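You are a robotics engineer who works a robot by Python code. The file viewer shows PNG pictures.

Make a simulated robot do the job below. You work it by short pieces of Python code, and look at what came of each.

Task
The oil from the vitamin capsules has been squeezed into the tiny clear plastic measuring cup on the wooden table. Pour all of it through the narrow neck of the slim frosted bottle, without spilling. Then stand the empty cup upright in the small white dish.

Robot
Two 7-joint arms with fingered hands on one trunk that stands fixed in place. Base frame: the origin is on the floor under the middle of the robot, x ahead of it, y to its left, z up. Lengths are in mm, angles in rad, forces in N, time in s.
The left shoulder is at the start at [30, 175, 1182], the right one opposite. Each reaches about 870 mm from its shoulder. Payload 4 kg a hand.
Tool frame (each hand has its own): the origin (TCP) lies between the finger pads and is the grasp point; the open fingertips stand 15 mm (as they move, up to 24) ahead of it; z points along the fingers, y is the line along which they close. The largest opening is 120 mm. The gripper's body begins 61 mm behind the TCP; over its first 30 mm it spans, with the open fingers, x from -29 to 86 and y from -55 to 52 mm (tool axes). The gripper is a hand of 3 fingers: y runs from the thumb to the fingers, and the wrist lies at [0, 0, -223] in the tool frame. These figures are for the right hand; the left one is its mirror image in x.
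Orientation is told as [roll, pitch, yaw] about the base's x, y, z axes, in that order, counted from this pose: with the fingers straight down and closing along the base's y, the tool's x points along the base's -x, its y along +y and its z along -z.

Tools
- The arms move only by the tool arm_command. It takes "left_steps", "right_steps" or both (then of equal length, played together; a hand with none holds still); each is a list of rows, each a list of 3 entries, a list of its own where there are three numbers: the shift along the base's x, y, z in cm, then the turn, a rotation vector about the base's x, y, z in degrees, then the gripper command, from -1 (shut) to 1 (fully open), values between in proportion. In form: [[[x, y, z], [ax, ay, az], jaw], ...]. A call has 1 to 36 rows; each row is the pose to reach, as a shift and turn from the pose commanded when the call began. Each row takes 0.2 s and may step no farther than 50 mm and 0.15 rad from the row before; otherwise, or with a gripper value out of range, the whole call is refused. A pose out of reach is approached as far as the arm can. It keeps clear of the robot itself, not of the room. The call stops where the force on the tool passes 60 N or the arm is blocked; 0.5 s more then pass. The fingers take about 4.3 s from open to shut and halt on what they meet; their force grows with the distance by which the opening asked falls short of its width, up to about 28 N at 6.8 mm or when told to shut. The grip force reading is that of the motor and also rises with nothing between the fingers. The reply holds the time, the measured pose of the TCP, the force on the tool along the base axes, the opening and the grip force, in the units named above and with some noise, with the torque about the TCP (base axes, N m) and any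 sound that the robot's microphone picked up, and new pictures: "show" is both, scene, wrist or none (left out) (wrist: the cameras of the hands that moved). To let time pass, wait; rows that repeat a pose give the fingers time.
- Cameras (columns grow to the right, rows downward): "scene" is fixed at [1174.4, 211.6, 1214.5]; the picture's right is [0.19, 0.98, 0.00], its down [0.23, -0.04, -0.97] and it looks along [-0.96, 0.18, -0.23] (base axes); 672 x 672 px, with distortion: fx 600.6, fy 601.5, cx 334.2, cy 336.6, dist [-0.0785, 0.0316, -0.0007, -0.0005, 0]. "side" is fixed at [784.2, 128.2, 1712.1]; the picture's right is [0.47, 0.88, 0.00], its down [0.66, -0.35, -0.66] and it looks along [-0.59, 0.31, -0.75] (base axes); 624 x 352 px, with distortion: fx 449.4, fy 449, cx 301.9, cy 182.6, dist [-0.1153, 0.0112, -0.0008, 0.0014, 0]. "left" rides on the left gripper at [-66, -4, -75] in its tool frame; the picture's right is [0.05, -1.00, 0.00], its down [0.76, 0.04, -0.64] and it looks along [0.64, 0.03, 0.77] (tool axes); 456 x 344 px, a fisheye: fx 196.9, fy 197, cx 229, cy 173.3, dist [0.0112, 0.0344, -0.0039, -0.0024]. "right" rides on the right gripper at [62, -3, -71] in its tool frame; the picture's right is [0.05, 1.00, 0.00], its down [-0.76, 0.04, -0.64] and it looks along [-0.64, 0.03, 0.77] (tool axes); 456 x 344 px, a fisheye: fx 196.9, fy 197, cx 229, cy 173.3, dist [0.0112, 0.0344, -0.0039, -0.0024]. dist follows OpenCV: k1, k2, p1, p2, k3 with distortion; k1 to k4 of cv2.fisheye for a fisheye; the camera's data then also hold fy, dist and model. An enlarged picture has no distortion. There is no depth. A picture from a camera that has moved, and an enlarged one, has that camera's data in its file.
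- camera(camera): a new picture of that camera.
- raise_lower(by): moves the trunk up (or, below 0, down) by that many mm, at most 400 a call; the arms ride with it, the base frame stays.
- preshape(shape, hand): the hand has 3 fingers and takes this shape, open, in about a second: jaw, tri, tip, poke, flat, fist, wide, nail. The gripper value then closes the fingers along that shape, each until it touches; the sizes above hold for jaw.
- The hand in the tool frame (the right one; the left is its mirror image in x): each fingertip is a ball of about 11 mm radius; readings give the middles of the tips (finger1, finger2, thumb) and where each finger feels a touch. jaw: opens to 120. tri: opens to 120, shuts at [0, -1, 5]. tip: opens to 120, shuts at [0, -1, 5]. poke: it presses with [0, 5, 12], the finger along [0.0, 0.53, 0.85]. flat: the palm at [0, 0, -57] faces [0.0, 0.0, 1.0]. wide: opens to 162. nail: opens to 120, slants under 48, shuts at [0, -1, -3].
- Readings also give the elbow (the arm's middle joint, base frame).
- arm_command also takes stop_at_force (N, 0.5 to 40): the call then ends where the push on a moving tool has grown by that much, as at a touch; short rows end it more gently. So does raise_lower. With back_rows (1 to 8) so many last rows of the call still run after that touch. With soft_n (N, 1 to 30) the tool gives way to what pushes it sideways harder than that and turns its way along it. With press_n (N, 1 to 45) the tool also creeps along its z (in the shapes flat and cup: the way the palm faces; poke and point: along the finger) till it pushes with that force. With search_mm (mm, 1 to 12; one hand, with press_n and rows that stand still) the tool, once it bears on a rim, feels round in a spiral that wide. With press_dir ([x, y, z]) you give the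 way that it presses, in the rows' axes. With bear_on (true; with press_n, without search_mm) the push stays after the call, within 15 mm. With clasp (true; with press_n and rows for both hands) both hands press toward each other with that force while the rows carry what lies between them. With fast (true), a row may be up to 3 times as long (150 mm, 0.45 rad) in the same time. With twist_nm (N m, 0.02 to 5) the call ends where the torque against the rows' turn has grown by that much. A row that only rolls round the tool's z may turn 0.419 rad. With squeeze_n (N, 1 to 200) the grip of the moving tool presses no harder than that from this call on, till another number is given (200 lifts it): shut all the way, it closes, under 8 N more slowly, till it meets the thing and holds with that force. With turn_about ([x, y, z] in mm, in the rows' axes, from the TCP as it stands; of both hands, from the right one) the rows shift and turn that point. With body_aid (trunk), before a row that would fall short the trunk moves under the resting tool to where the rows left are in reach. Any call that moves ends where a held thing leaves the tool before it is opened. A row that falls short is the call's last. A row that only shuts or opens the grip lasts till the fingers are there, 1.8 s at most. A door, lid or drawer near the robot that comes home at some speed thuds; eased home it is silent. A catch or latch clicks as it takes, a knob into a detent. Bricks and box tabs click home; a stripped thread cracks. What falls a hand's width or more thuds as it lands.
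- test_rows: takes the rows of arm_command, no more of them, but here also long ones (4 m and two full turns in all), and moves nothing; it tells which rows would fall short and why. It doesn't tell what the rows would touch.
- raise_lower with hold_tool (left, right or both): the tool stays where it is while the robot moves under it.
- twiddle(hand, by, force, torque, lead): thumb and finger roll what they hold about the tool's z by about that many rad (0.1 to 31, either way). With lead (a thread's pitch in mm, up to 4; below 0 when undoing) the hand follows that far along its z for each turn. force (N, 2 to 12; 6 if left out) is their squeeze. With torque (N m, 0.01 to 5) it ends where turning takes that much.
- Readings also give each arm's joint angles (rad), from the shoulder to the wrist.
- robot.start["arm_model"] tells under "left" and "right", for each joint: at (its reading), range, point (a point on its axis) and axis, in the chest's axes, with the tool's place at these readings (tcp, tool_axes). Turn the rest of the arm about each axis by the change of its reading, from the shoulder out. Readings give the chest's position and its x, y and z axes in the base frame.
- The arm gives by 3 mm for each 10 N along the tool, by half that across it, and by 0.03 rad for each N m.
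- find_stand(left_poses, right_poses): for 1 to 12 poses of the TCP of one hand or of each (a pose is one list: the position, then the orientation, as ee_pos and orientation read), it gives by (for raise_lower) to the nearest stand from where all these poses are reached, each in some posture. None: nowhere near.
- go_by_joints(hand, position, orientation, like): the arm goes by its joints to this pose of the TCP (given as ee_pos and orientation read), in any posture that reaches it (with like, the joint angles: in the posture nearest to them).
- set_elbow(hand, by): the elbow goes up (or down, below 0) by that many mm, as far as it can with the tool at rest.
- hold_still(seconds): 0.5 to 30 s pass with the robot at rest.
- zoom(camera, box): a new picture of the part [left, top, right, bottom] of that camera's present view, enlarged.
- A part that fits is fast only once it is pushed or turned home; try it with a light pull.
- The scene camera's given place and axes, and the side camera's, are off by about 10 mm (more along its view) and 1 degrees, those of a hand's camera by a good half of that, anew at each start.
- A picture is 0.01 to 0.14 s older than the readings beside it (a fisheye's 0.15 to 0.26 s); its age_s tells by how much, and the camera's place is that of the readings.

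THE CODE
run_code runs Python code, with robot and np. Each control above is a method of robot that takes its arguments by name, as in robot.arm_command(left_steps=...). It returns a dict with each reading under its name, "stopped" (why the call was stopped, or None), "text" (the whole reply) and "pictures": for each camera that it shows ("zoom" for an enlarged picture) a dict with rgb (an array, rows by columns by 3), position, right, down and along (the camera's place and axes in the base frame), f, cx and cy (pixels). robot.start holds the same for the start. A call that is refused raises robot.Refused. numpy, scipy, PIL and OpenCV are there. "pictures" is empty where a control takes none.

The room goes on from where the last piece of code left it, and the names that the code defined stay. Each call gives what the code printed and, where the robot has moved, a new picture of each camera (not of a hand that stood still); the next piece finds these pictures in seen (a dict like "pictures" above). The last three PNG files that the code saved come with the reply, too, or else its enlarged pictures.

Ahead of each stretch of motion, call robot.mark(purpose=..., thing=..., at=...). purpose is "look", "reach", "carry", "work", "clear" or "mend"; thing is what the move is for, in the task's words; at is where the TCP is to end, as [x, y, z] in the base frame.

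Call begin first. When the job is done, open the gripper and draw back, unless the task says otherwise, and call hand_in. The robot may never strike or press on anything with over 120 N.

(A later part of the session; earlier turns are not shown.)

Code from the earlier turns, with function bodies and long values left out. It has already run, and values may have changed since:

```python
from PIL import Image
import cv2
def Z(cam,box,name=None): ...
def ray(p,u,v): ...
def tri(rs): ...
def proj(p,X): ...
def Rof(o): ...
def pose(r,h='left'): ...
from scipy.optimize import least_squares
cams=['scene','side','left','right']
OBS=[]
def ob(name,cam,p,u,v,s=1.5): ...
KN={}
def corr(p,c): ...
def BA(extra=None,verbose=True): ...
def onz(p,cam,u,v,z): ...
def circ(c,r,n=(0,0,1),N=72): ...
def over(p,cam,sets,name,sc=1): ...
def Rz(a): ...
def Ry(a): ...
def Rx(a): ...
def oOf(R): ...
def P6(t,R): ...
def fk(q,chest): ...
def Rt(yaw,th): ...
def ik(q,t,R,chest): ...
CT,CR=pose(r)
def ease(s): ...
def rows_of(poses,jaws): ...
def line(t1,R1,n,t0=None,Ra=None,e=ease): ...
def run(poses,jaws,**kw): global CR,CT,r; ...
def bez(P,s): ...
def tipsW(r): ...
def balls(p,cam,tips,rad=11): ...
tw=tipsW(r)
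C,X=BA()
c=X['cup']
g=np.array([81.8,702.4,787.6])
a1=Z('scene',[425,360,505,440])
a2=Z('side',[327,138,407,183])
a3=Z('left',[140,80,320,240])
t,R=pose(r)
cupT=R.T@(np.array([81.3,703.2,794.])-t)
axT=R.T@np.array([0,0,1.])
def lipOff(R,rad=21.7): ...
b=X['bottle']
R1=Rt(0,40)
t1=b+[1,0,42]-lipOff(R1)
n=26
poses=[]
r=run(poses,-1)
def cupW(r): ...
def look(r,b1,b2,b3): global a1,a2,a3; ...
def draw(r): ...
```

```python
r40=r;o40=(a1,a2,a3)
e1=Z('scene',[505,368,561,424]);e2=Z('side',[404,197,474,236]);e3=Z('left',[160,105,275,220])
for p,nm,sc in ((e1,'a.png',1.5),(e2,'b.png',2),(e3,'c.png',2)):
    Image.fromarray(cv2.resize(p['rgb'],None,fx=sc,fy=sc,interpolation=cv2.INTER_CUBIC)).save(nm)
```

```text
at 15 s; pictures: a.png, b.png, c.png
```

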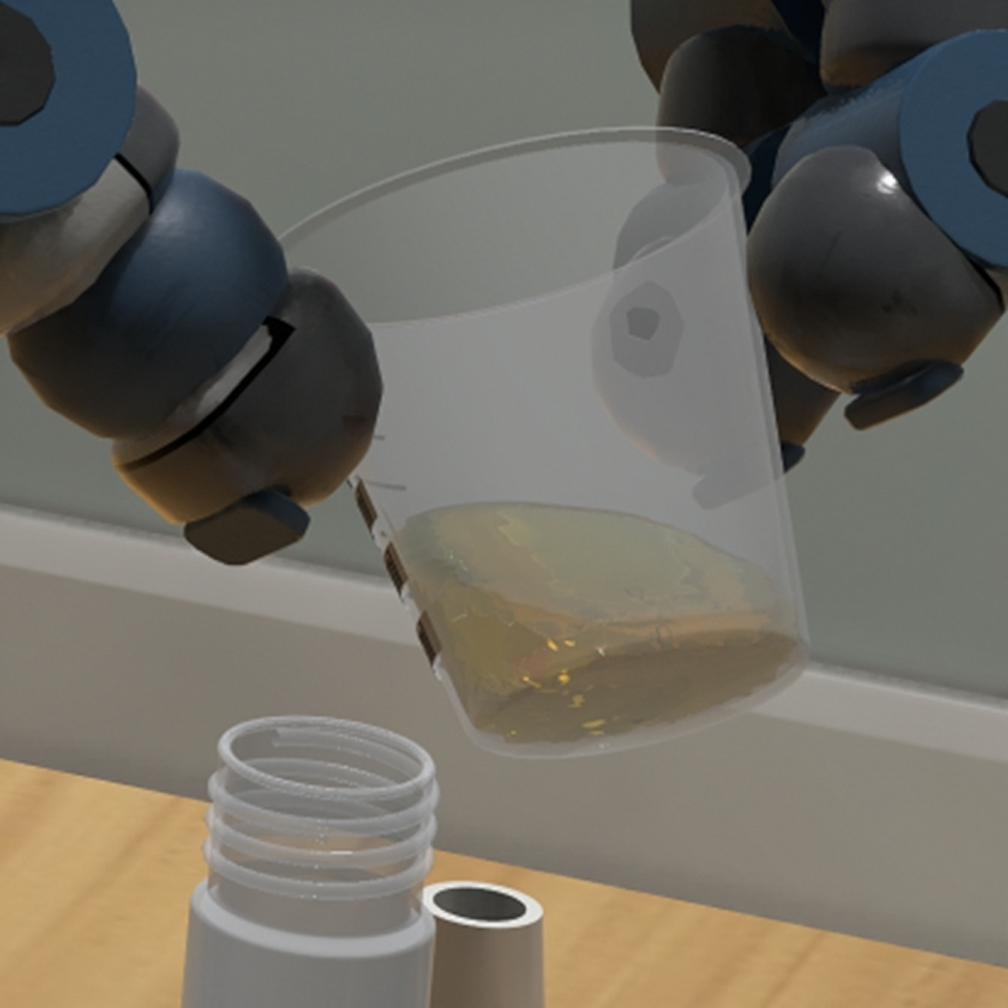

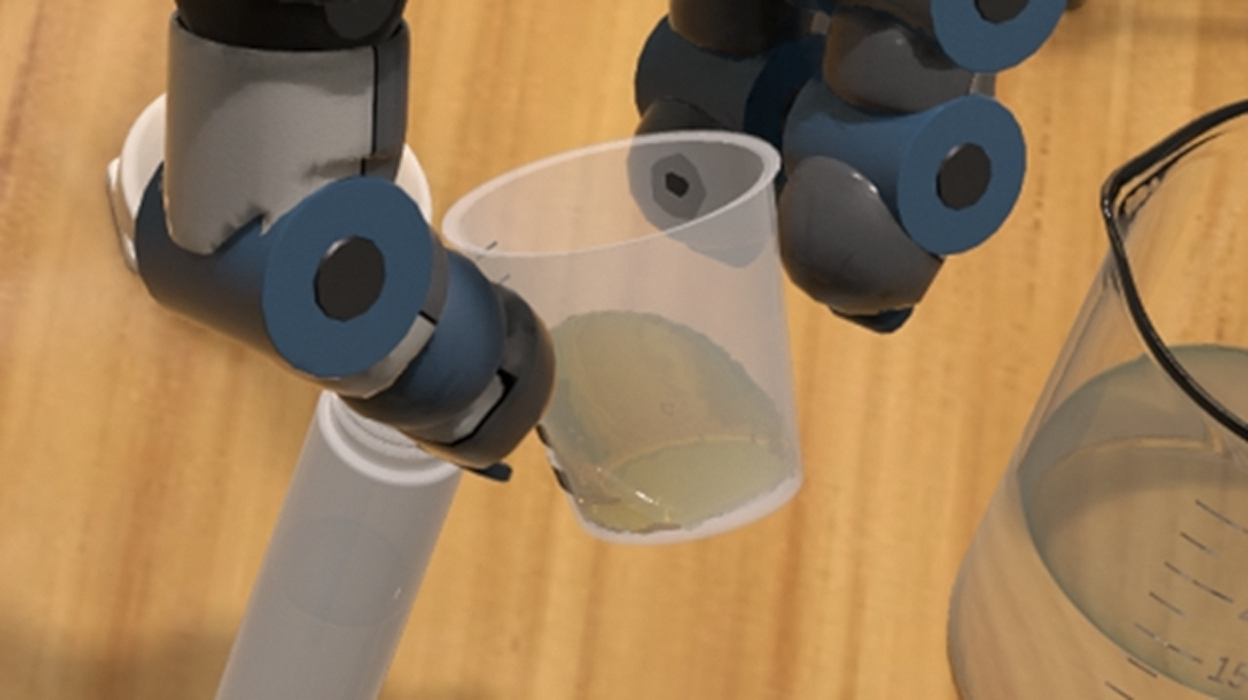

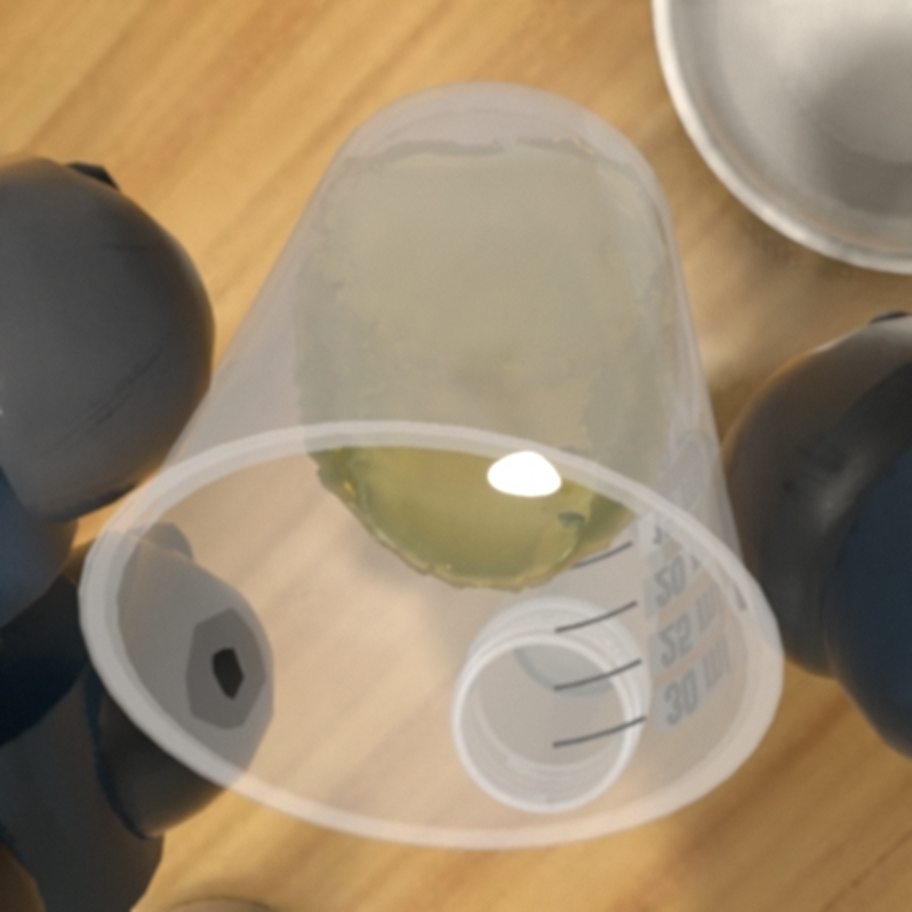

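```python
e4=Z('left',[232,57,324,149])
d=X['dish'];over(e4,'left',[circ(d,42.5),circ(d-[0,0,23],23)],'c.png',2)
print(proj(corr(e4,C['left']),d))
```

```text
[189.16 256.38]
at 15 s; pictures: c.png
```

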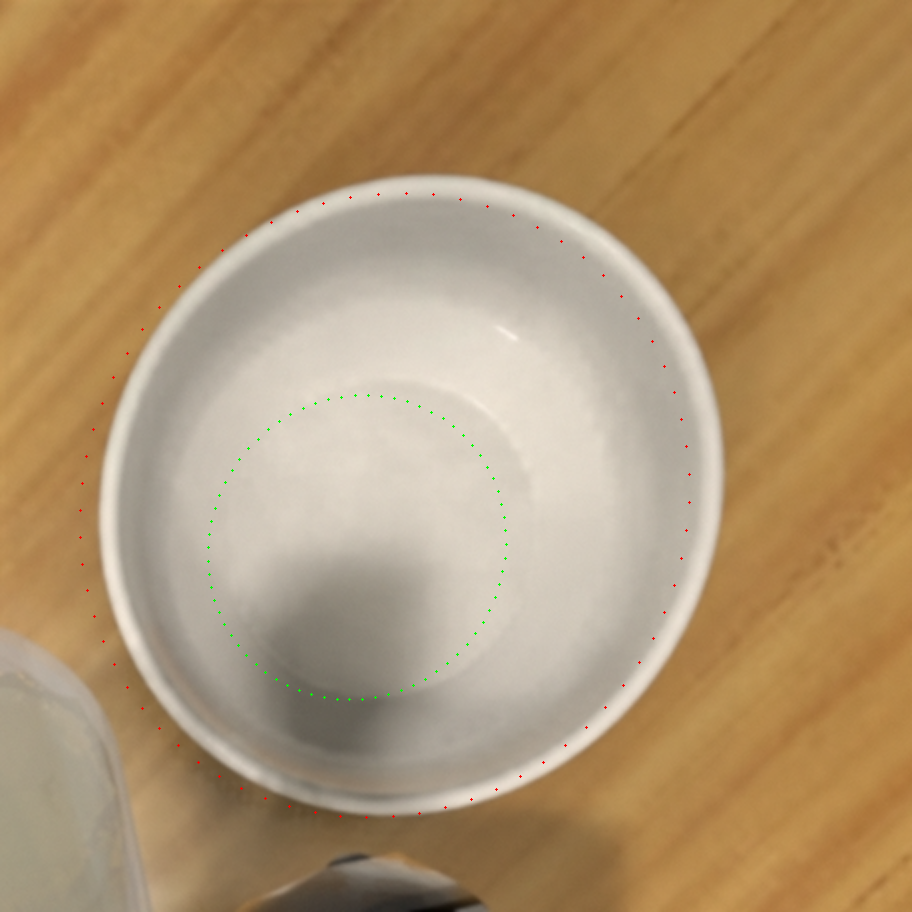

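```python
def un(pts,sc): return (np.array(pts,float)+.5)/sc-.5
CON=[]
def con(kind,cam,p,pts,sc,s,rd=None): CON.append((kind,cam,{k:p[k] for k in p if k!='rgb'},un(pts,sc),s,rd))
con('rim','left',e3,[(79,595),(100,530),(160,472),(250,434),(380,419),(500,433),(600,465),(700,525),(760,590),(784,660),(750,755),(650,820),(500,848),(350,836),(230,787),(130,712),(93,655)],2,.15,r40)
con('rim','side',e2,[(442,227),(470,191),(550,157),(630,137),(700,130),(760,138),(781,160),(750,198),(680,231),(600,252),(520,259),(470,251)],2,.3,r40)
con('rim','scene',e1,[(285,232),(360,190),(450,158),(550,134),(650,126),(720,136),(749,163)],1.5,.3,r40)
con('base','scene',e1,[(480,745),(550,758),(650,747),(740,716),(790,687),(810,655)],1.5,.4,r40)
con('base','side',e2,[(590,535),(650,545),(720,533),(780,506),(801,480)],2,.4,r40)
con('base','left',e3,[(360,128),(410,95),(480,81),(550,93),(610,127),(650,172)],2,.3,r40)
con('mouth','left',e3,[(453,715),(480,655),(547,629),(612,655),(641,718),(615,786),(550,813),(480,785)],2,.2)
con('mouth','scene',e1,[(219,745),(250,722),(305,715),(370,725),(420,748),(436,772),(410,793),(350,799),(280,789),(235,768)],1.5,.3)
con('dish','left',e4,[(100,520),(135,360),(250,225),(430,175),(600,228),(700,350),(724,470),(690,630),(560,760),(390,815),(240,775),(130,650)],2,.4)
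ob('pin','left',o40[2],*un((502,703),2),1);ob('funnel','left',o40[2],*un((192,855),2),1)
def BA2():
    names=sorted({o[0] for o in OBS if o[0] not in KN})
    nN=24+3*len(names)
    def unp(x):
        C={c:x[6*i:6*i+6] for i,c in enumerate(cams)}
        X=dict(KN);X.update({n:x[24+3*i:27+3*i] for i,n in enumerate(names)})
        e=x[nN:];ax=np.array([e[3],e[4],-1.]);ax/=np.linalg.norm(ax)
        return C,X,dict(c=e[:3],ax=ax,rr=e[5],rb=e[6],h=e[7],rm=e[8],rd=e[9])
    def f(x,rep=False):
        C,X,E=unp(x);r=[]
        for n,c,p,u,v,s in OBS: r+=list((proj(corr(p,C[c]),X[n])-[u,v])/s)
        for c in cams:
            k=1 if c in('scene','side') else .6
            r+=list(C[c]/(k*np.array([8,8,15,.8,.8,.8])))
        r+=[(X['c1'][2]-X['c2'][2])/1,(X['cupb'][2]-X['c1'][2])/1,(X['bottleb'][2]-X['c1'][2])/1.5,(X['pin'][2]-2-X['c1'][2])/1,(X['cap2'][2]-3.5-X['c1'][2])/1,(X['cap1'][2]-2.5-X['c1'][2])/1]
        r+=list((X['bottle']-X['bottleb'])[:2]/.7)+list((X['cup']-X['cupb'])[:2]/.5)+[(E['rr']-21.7)/.2,(E['h']-43)/.5,(E['rb']-14.5)/.3]
        for kind,cam,p,pts,s,rd in CON:
            if kind in('rim','base'):
                t,R=pose(rd);nn=R@E['ax'];cc=t+R@E['c']-(E['h']*nn if kind=='base' else 0);rad=E['rr'] if kind=='rim' else E['rb']
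            elif kind=='mouth': cc,nn,rad=X['bottle'],(0,0,1),E['rm']
            else: cc,nn,rad=X['dish'],(0,0,1),E['rd']
            q=corr(p,C[cam]);L=proj(q,circ(cc,rad,nn,120));mm=((cc-q['position'])@q['along'])/q['f']
            mid=(L[1:]+L[:-1])/2;tg=L[1:]-L[:-1];tg/=np.linalg.norm(tg,axis=1)[:,None]
            j=np.argmin(((pts[:,None]-mid[None])**2).sum(2),1);dv=pts-mid[j]
            ds=(dv[:,0]*tg[j,1]-dv[:,1]*tg[j,0])*mm
            if rep:print(kind,cam,ds)
            r+=list(ds/s)
        return np.array(r)
    x0=np.r_[np.ravel([C[c] for c in cams]),np.ravel([X[n] for n in names]),cupT,axT[:2]/-axT[2],21.7,14.5,43,9.2,42.5]
    s=least_squares(f,x0,loss='soft_l1',max_nfev=40);f(s.x,True)
    return unp(s.x)
print(cupT,axT)
C,X,E=BA2();print(C,E);print({k:X[k] for k in('bottle','dish','c1','cup')})
cupT,axT=E['c'],E['ax'];t,R=pose(r);print(cupW(r),t+lipOff(R)-X['bottle'])
a1,a2,a3=e1,e2,e3;draw(r)
```

```text
[ 2.24  0.48 -6.43] [ 0.14  0.09 -0.99]
rim left [ 0.01  0.   -0.05 -0.07 -0.04  0.01  0.05  0.12  0.04 -0.05 -0.07 -0.03 -0.07 -0.29  0.04  0.11  0.15]
rim side [ 0.11 -0.05  0.17  0.04 -0.08 -0.08  0.06  0.01 -0.15 -0.27 -0.24  0.06]
rim scene [-0.11 -0.02  0.02  0.18  0.16  0.07 -0.36]
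base scene [-0.29  0.21  0.51  0.24 -0.01 -0.09]
base side [0.33 0.08 0.15 0.32 0.17]
base left [-0.1  -0.22 -0.25 -0.11  0.14  0.28]
mouth left [ 0.03  0.05  0.02 -0.08 -0.03 -0.01 -0.01 -0.06]
mouth scene [ 0.49  0.08 -0.23 -0.16  0.1   0.08 -0.19 -0.2  -0.17  0.16]
dish left [ 0.26  0.01 -0.5   0.21  0.07 -0.15  0.08 -0.37  0.85 -0.03 -0.32  0.09]
{'scene': array([-0.51, -0.73, 17.16, -1.23,  1.04,  0.24]), 'side': array([-4.77,  0.42,  7.77, -0.45, -0.06, -0.57]), 'left': array([4.82, 2.78, 7.04, 0.29, 0.74, 0.31]), 'right': array([  5.49,   0.07, -22.65,  -0.1 ,   0.64,   0.31])} {'c': array([ 2.45,  1.14, -6.92]), 'ax': array([ 0.16,  0.09, -0.98]), 'rr': np.float64(21.595691583438548), 'rb': np.float64(14.402097430266357), 'h': np.float64(43.25812676769992), 'rm': np.float64(9.595413254192593), 'rd': np.float64(42.668157123927955)}
{'bottle': array([357.86, 684.59, 862.48]), 'dish': array([448.84, 633.75, 779.89]), 'c1': array([-129.04,  573.46,  750.94]), 'cup': array([ 80.44, 705.34, 793.62])}
(array([375.62, 686.43, 918.33]), array([-0.66,  0.  ,  0.75])) [ 1.37  1.95 41.61]
at 15 s; pictures: a.png, b.png, c.png
```

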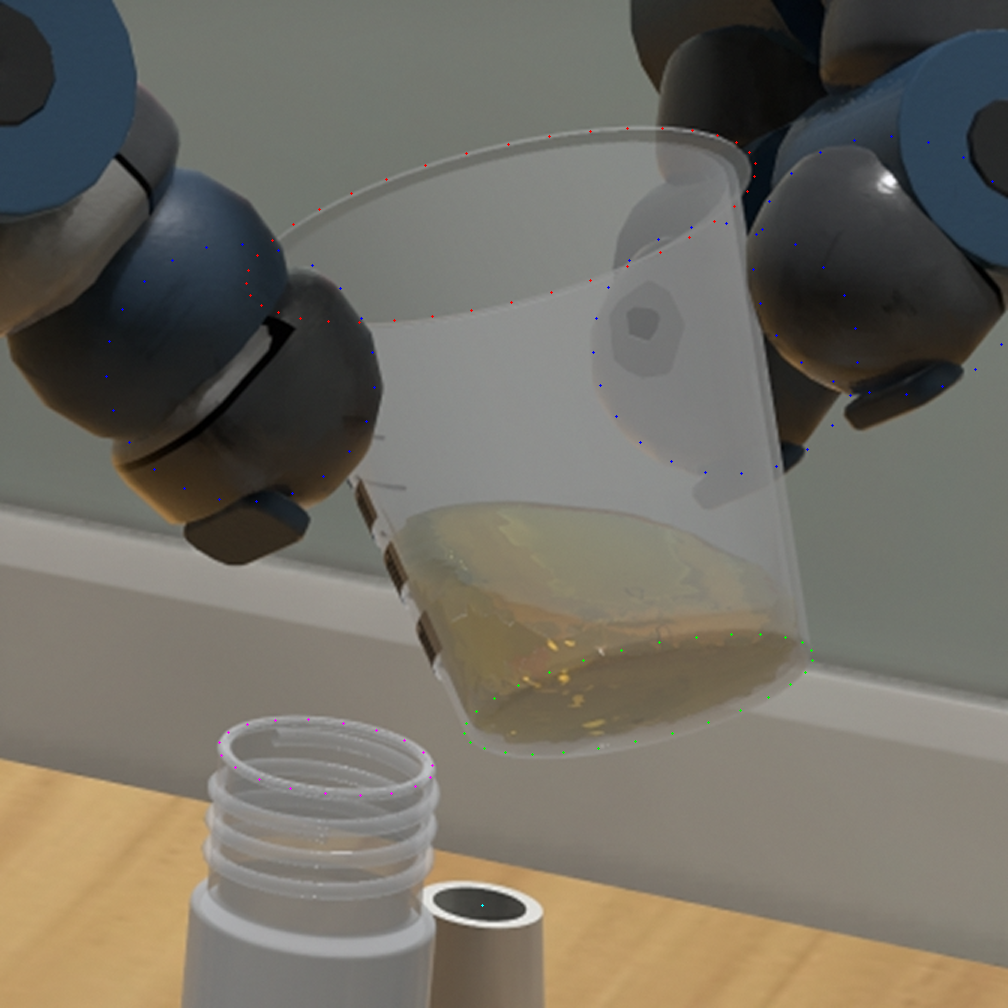

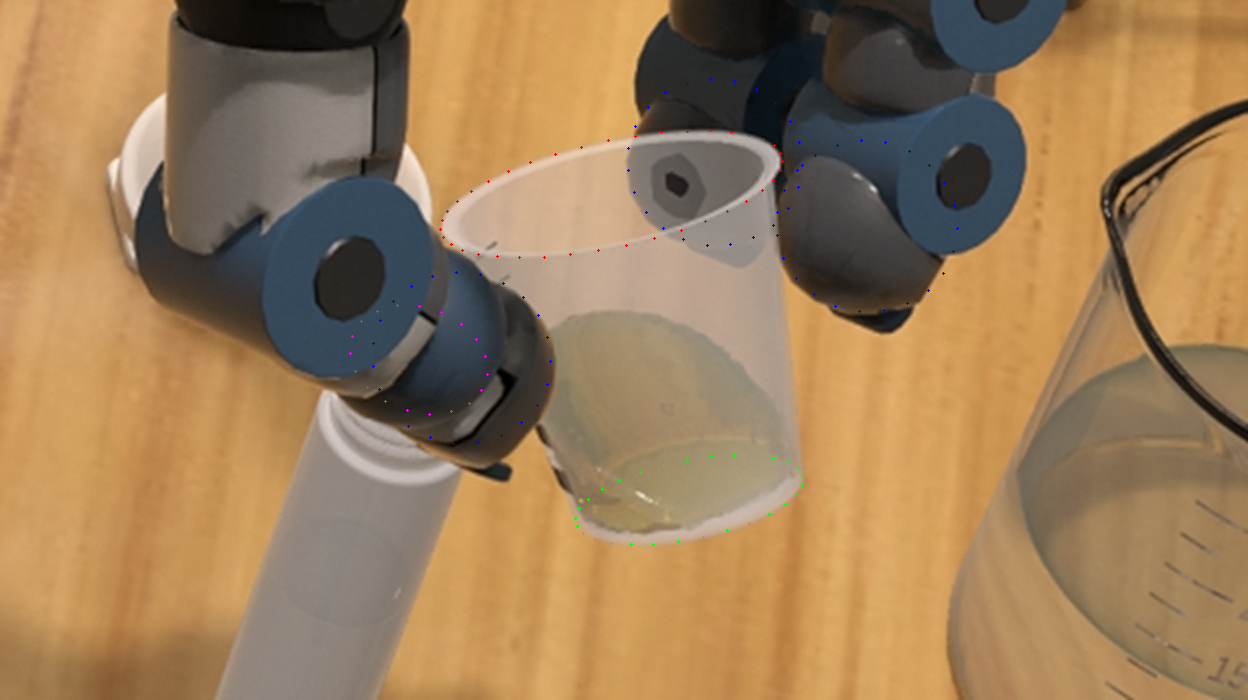

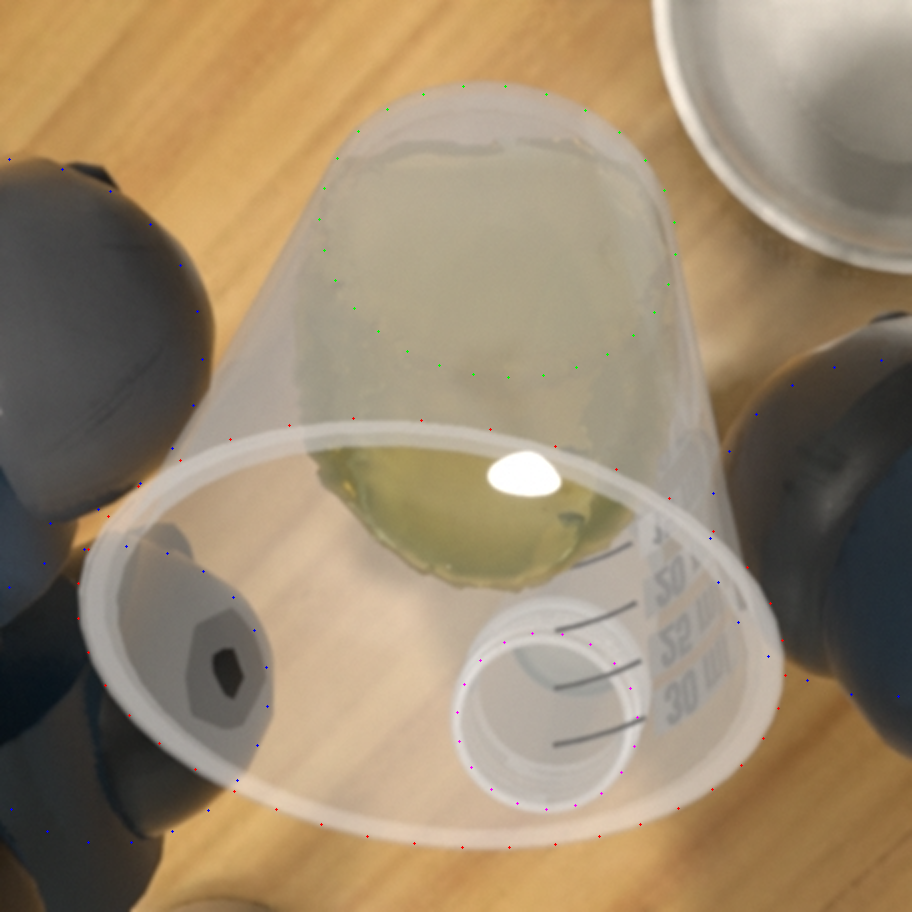

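```python
b=X['bottle']
def clear(t,R):
    cc=t+R@cupT;nn=R@axT
    Pm=np.vstack([circ(b,9.6),circ(b-[0,0,3],10.4),circ(b-[0,0,15],10.6)])
    h=(Pm-cc)@nn;rad=np.linalg.norm(Pm-cc-h[:,None]*nn,axis=1)
    prof=np.vstack([np.c_[np.linspace(-43,-1,85),np.linspace(14.5,20.3,85)],[[-1,21.6],[0,21.6]]])
    dc=np.sqrt(((np.c_[h,rad][:,None]-prof[None])**2).sum(2)).min()
    tp=np.array(r['left_fingertips'])@R.T+t
    return round(dc,1),round(np.linalg.norm(Pm[:,None]-tp[None],axis=2).min()-11,1)
def pourpose(th,dx,dz,dy=0):
    R=Rt(0,th);return b+[dx,dy,dz]-lipOff(R,21.6),R
for th,dx,dz in ((54,2,8),(58,2,6.5),(62,2,5.5),(70,2,4.5),(80,2,3.5),(95,1.5,3),(110,1.5,3)):
    print(th,clear(*pourpose(th,dx,dz)))
bias=np.array([-0.4,0.8,0.])
n=12;poses=[]
for i in range(n):
    s=ease((i+1)/n);t_,R_=pourpose(40+14*s,1.4+.6*s,41.6+(8-41.6)*s,1.9*(1-s));poses.append((t_-bias,R_))
print(poses[0][0]-CT)
robot.mark(purpose='carry',thing='tiny clear plastic measuring cup',at=poses[-1][0].tolist())
r=run(poses,-1)
t,R=pose(r);print(t+lipOff(R,21.6)-b,clear(t,R))
look(r,[500,380,556,436],[404,200,474,239],[160,115,275,230])
```

```text
54 (np.float64(4.8), np.float64(10.8))
58 (np.float64(4.1), np.float64(10.4))
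62 (np.float64(3.9), np.float64(10.3))
70 (np.float64(4.1), np.float64(10.2))
80 (np.float64(4.5), np.float64(10.2))
95 (np.float64(4.8), np.float64(10.3))
110 (np.float64(4.7), np.float64(10.6))
[-0.15 -0.09 -0.57]
clock: 17.6
left_ee_pos: [378.7, 683.8, 884.5]
left_orientation: [0.084, -0.801, 0.007]
left_contact_force: [-0.5, -0.4, -0.7]
left_ft_torque: [-0.02, 0.02, 0.03]
left_opening: 31.1
left_gripper_force: 5.3
left_shape: jaw
left_fingertips: [[-15.4, 25.1, 4.6], [15.0, 26.4, 5.1], [0.1, -27.9, 2.1]]
left_touch: [[-10.1, 17.0, 2.8], [10.7, 19.3, 1.8], [1.0, -18.1, 1.7]]
left_joint angles: [1.155, 0.557, -0.038, 1.456, 1.061, 0.693, -0.426]
left_elbow: [111.9, 440.4, 1226.0]
left joints allow a turn about the tool's z of: [4.014, -3.491]
trunk travel left (down, up): [-103.0, 437.0]
chest position: [0.6, -0.9, 1042.4]
chest axes: [[1.0, 0.0, -0.0004], [0.0, 1.0, -0.0001], [0.0004, 0.0001, 1.0]]
err [-0.69  0.61 -0.57] [-0.13  0.11  0.27]
[ 1.68 -0.25  7.46] (np.float64(4.2), np.float64(10.2))
at 18 s; pictures: scene, left, side, a.png, b.png, c.png
```

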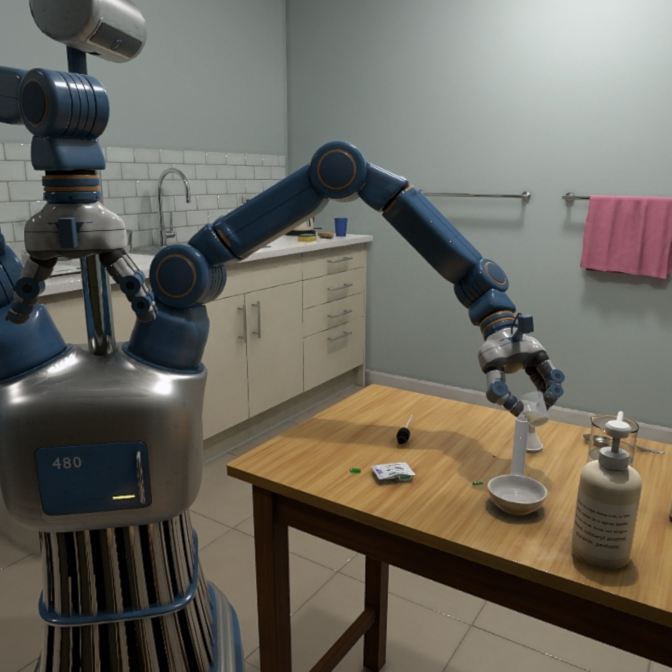

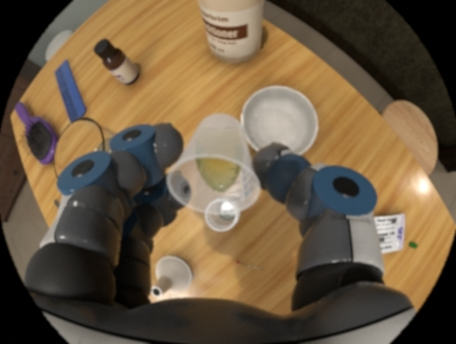

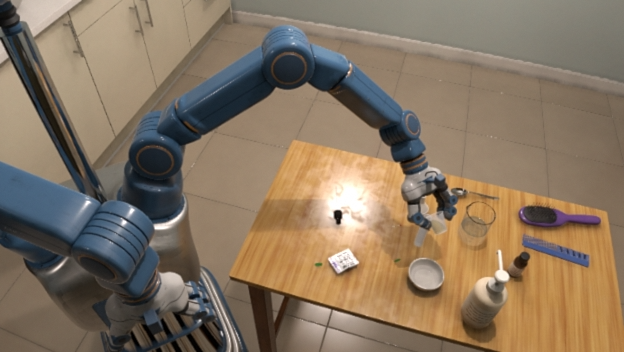

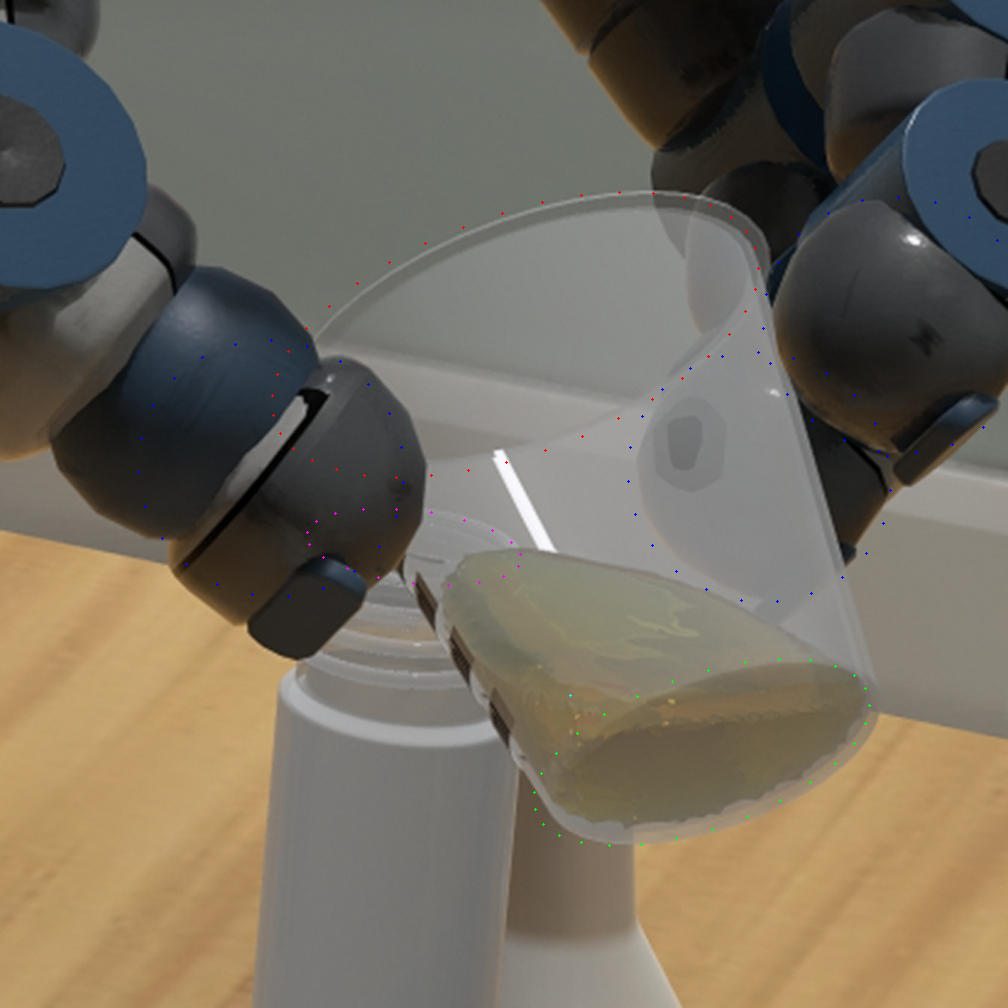

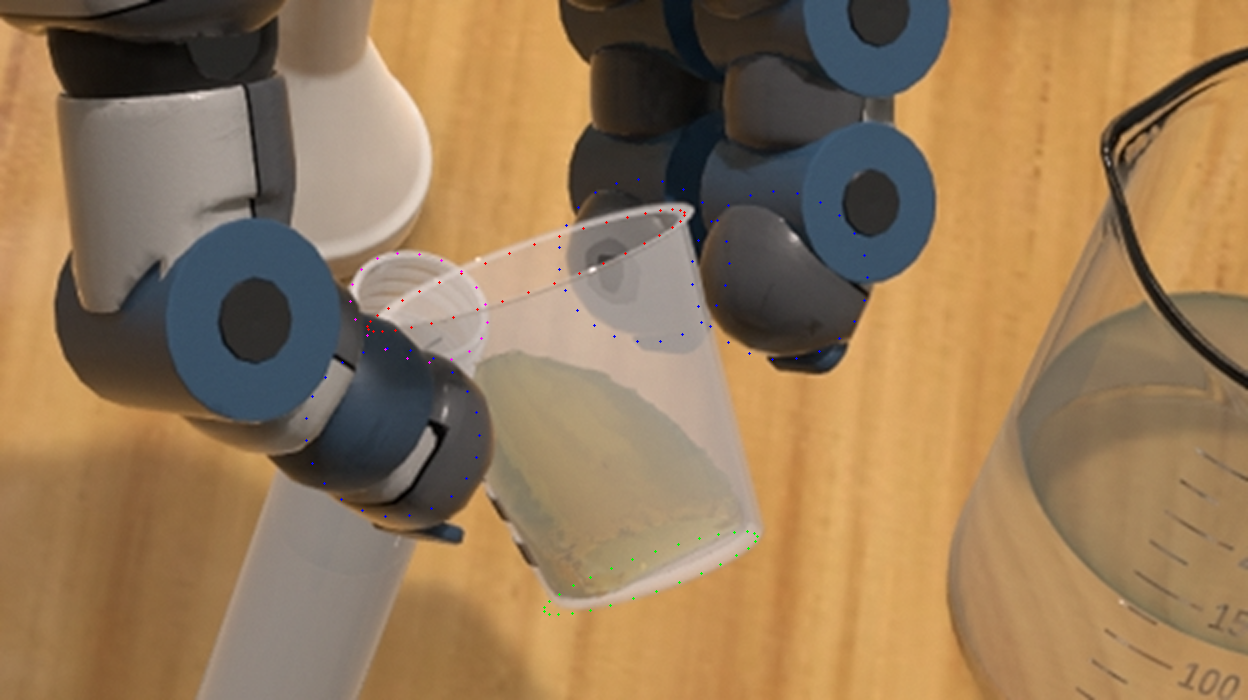

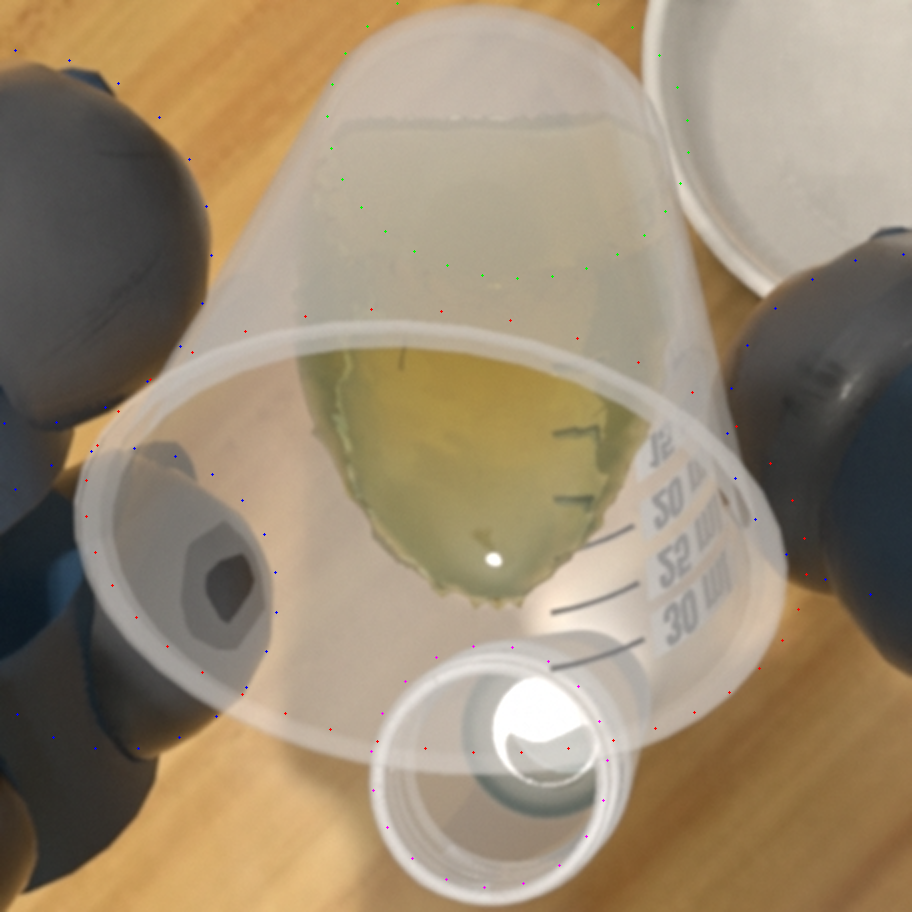

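```python
def dzf(th): return np.interp(th,[54,58,62,70,80,95,120],[8,6,4.8,3.8,2.8,2.5,2.5])
def dxf(th): return np.interp(th,[54,62,80,100,120],[2,2.2,2.2,1.5,0.5])
def pour(ths):
    ps=[]
    for th in ths:
        t_,R_=pourpose(th,dxf(th),dzf(th));ps.append((t_-bias,R_))
    return ps
def raw(b1,b2,b3):
    global a1,a2,a3
    a3=Z('left',b3);a2=Z('side',b2);a1=Z('scene',b1)
    for p,nm,sc in ((a1,'a.png',1.5),(a2,'b.png',2),(a3,'c.png',2)):
        Image.fromarray(cv2.resize(p['rgb'],None,fx=sc,fy=sc,interpolation=cv2.INTER_CUBIC)).save(nm)
print(robot.test_rows(left_steps=rows_of(pour(np.arange(56,114,2)),[-1]*36))['text'])
ths=54+np.cumsum([.4,.7,.9,.9,.8,.7,.6,.5]+[.4]*16)
poses=pour(ths);print(ths[-1])
robot.mark(purpose='work',thing='pour the oil into the slim frosted bottle',at=poses[-1][0].tolist())
r=run(poses,-1)
raw([500,380,556,436],[404,200,474,239],[165,140,280,255])
t,R=pose(r);print(t+lipOff(R,21.6)-b,clear(t,R))
```

```text
every row is in reach
left fingertips at the last pose, as now bent (base frame): [[356.0, 709.0, 904.0], [363.0, 710.0, 874.0], [362.0, 656.0, 890.0]]
65.9
clock: 23.4
left_ee_pos: [374.9, 684.0, 883.0]
left_orientation: [0.079, -1.011, 0.009]
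left_contact_force: [0.5, 0.4, -0.5]
left_ft_torque: [0.02, 0.02, 0.0]
left_opening: 31.1
left_gripper_force: 4.9
left_shape: jaw
left_fingertips: [[-15.4, 25.1, 4.6], [15.0, 26.4, 5.1], [0.1, -27.9, 2.1]]
left_touch: [[-10.4, 18.6, 3.5], [11.0, 18.8, 2.3], [1.4, -17.7, 1.6]]
left_joint angles: [1.319, 0.599, 0.103, 1.508, 1.326, 0.78, -0.73]
left_elbow: [89.6, 459.2, 1210.4]
left joints allow a turn about the tool's z of: [2.269, -3.665]
trunk travel left (down, up): [-103.0, 437.0]
chest position: [0.5, -0.8, 1042.4]
chest axes: [[1.0, 0.0, -0.0003], [0.0, 1.0, -0.0002], [0.0003, 0.0002, 1.0]]
err [-1.27  0.78 -2.02] [-0.25 -0.03  0.11]
[ 1.33 -0.03  2.29] (np.float64(1.2), np.float64(8.9))
at 25 s; pictures: scene, left, side, a.png, b.png, c.png
```

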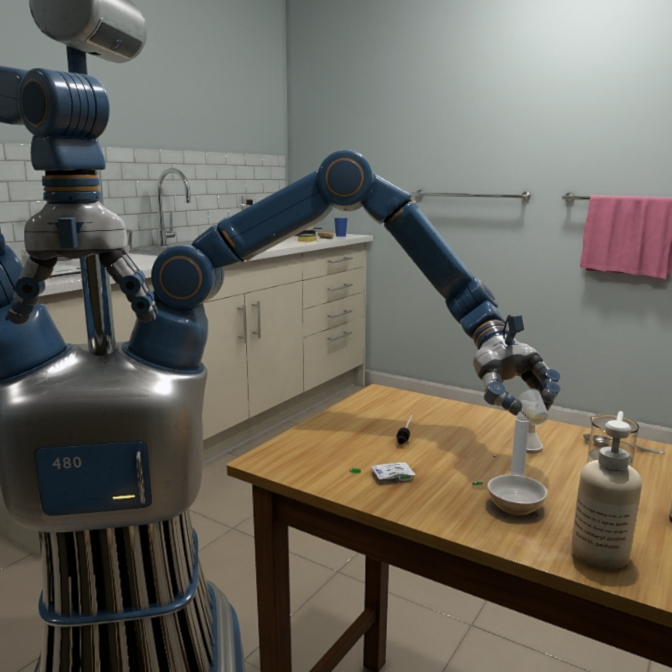

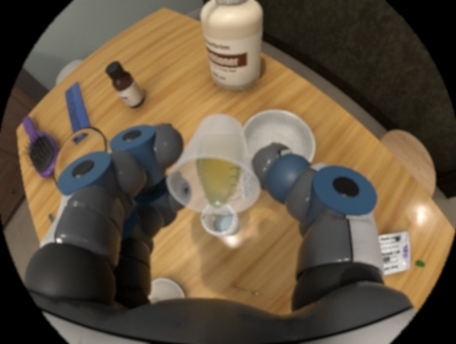

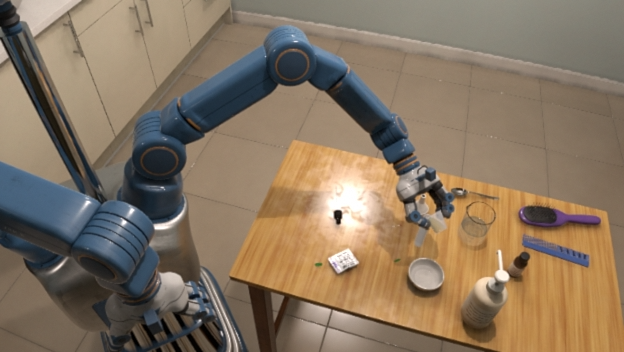

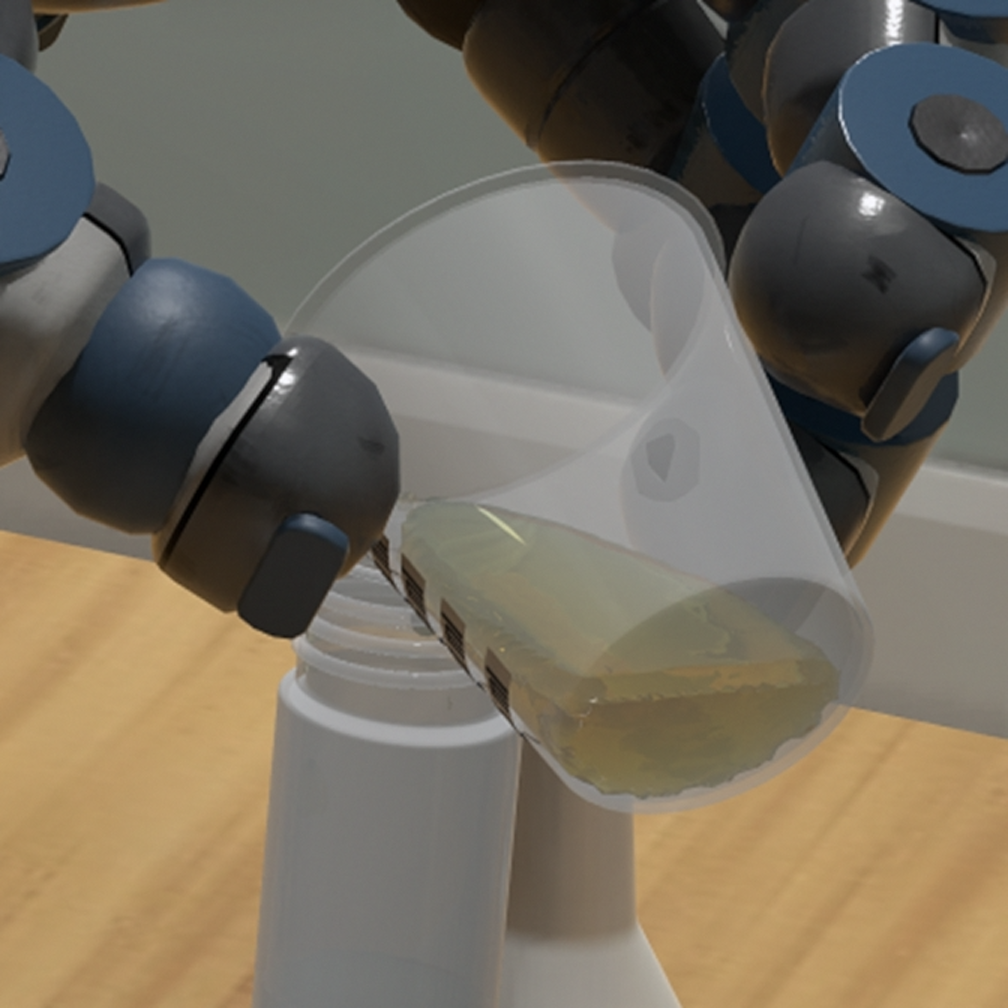

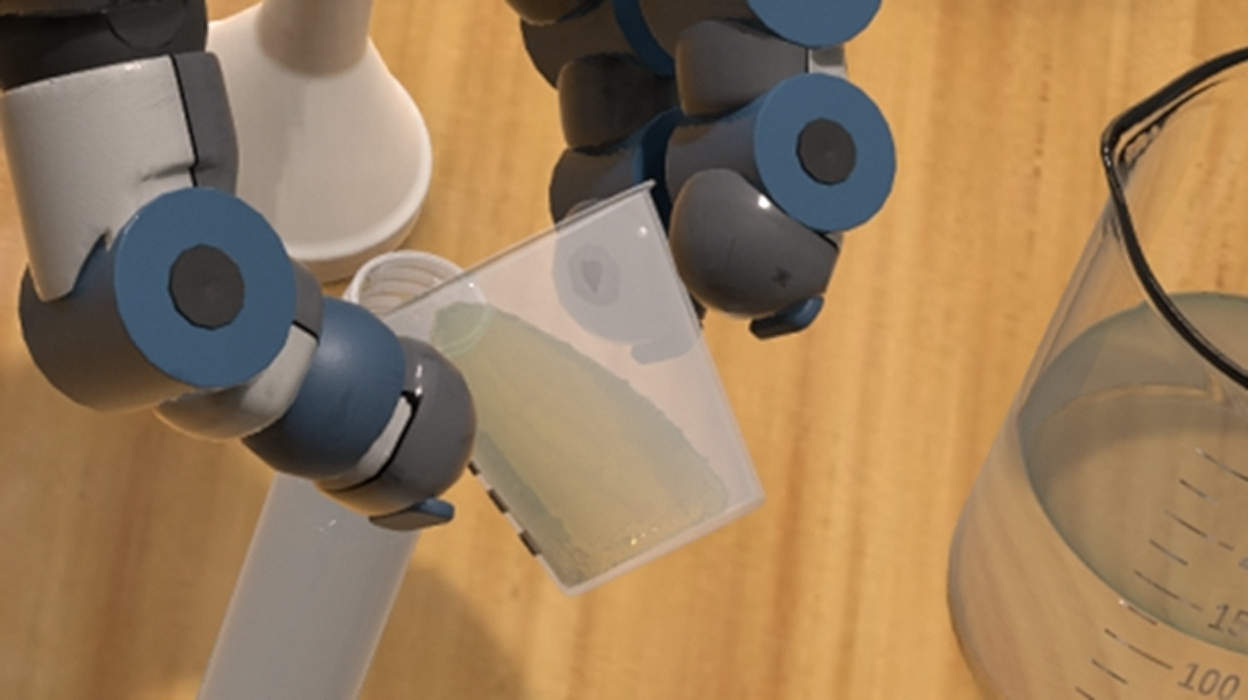

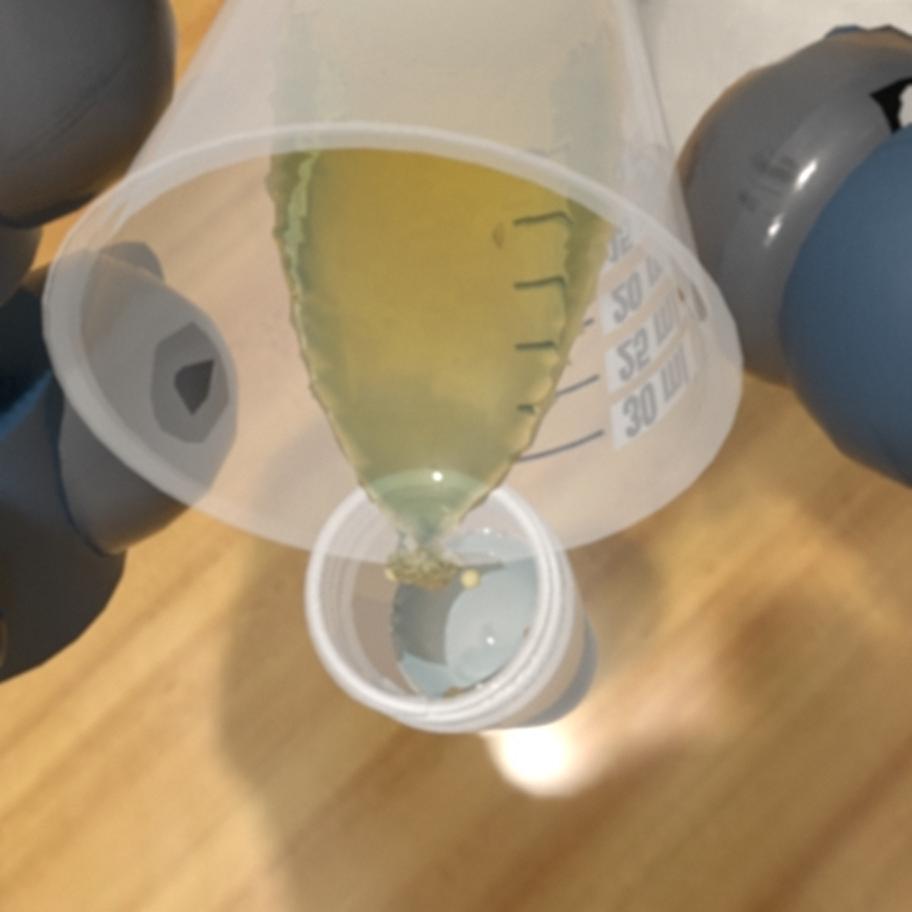

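```python
bias=np.array([-0.3,0.8,-0.8])
ths=65.9+np.cumsum([.4]*36)
poses=pour(ths)
robot.mark(purpose='work',thing='pour the oil into the slim frosted bottle',at=poses[-1][0].tolist())
r=run(poses,-1)
raw([490,380,570,460],[404,200,474,239],[165,140,280,255])
t,R=pose(r);print(t+lipOff(R,21.6)-b,clear(t,R))
```

```text
clock: 33.4
left_ee_pos: [371.8, 684.8, 886.9]
left_orientation: [0.081, -1.26, 0.007]
left_contact_force: [0.9, -1.0, -0.5]
left_ft_torque: [-0.02, -0.02, 0.02]
left_opening: 30.6
left_gripper_force: 5.1
left_shape: jaw
left_fingertips: [[-15.4, 25.1, 4.6], [15.0, 26.4, 5.1], [0.6, -26.9, 2.7]]
left_touch: [[-10.3, 17.7, 3.3], [11.4, 19.2, 1.8], [0.4, -17.8, 2.5]]
left_joint angles: [1.449, 0.686, 0.204, 1.522, 1.529, 0.962, -0.969]
left_elbow: [68.8, 479.1, 1182.1]
left joints allow a turn about the tool's z of: [1.92, -3.84]
trunk travel left (down, up): [-103.0, 437.0]
chest position: [0.5, -0.9, 1042.4]
chest axes: [[1.0, 0.0, -0.0003], [0.0, 1.0, -0.0001], [0.0003, 0.0001, 1.0]]
err [ 0.76  1.55 -0.73] [-0.11  0.11  0.06]
[3.21 0.74 2.88] (np.float64(3.9), np.float64(10.9))
at 35 s; pictures: scene, left, side, a.png, b.png, c.png
```

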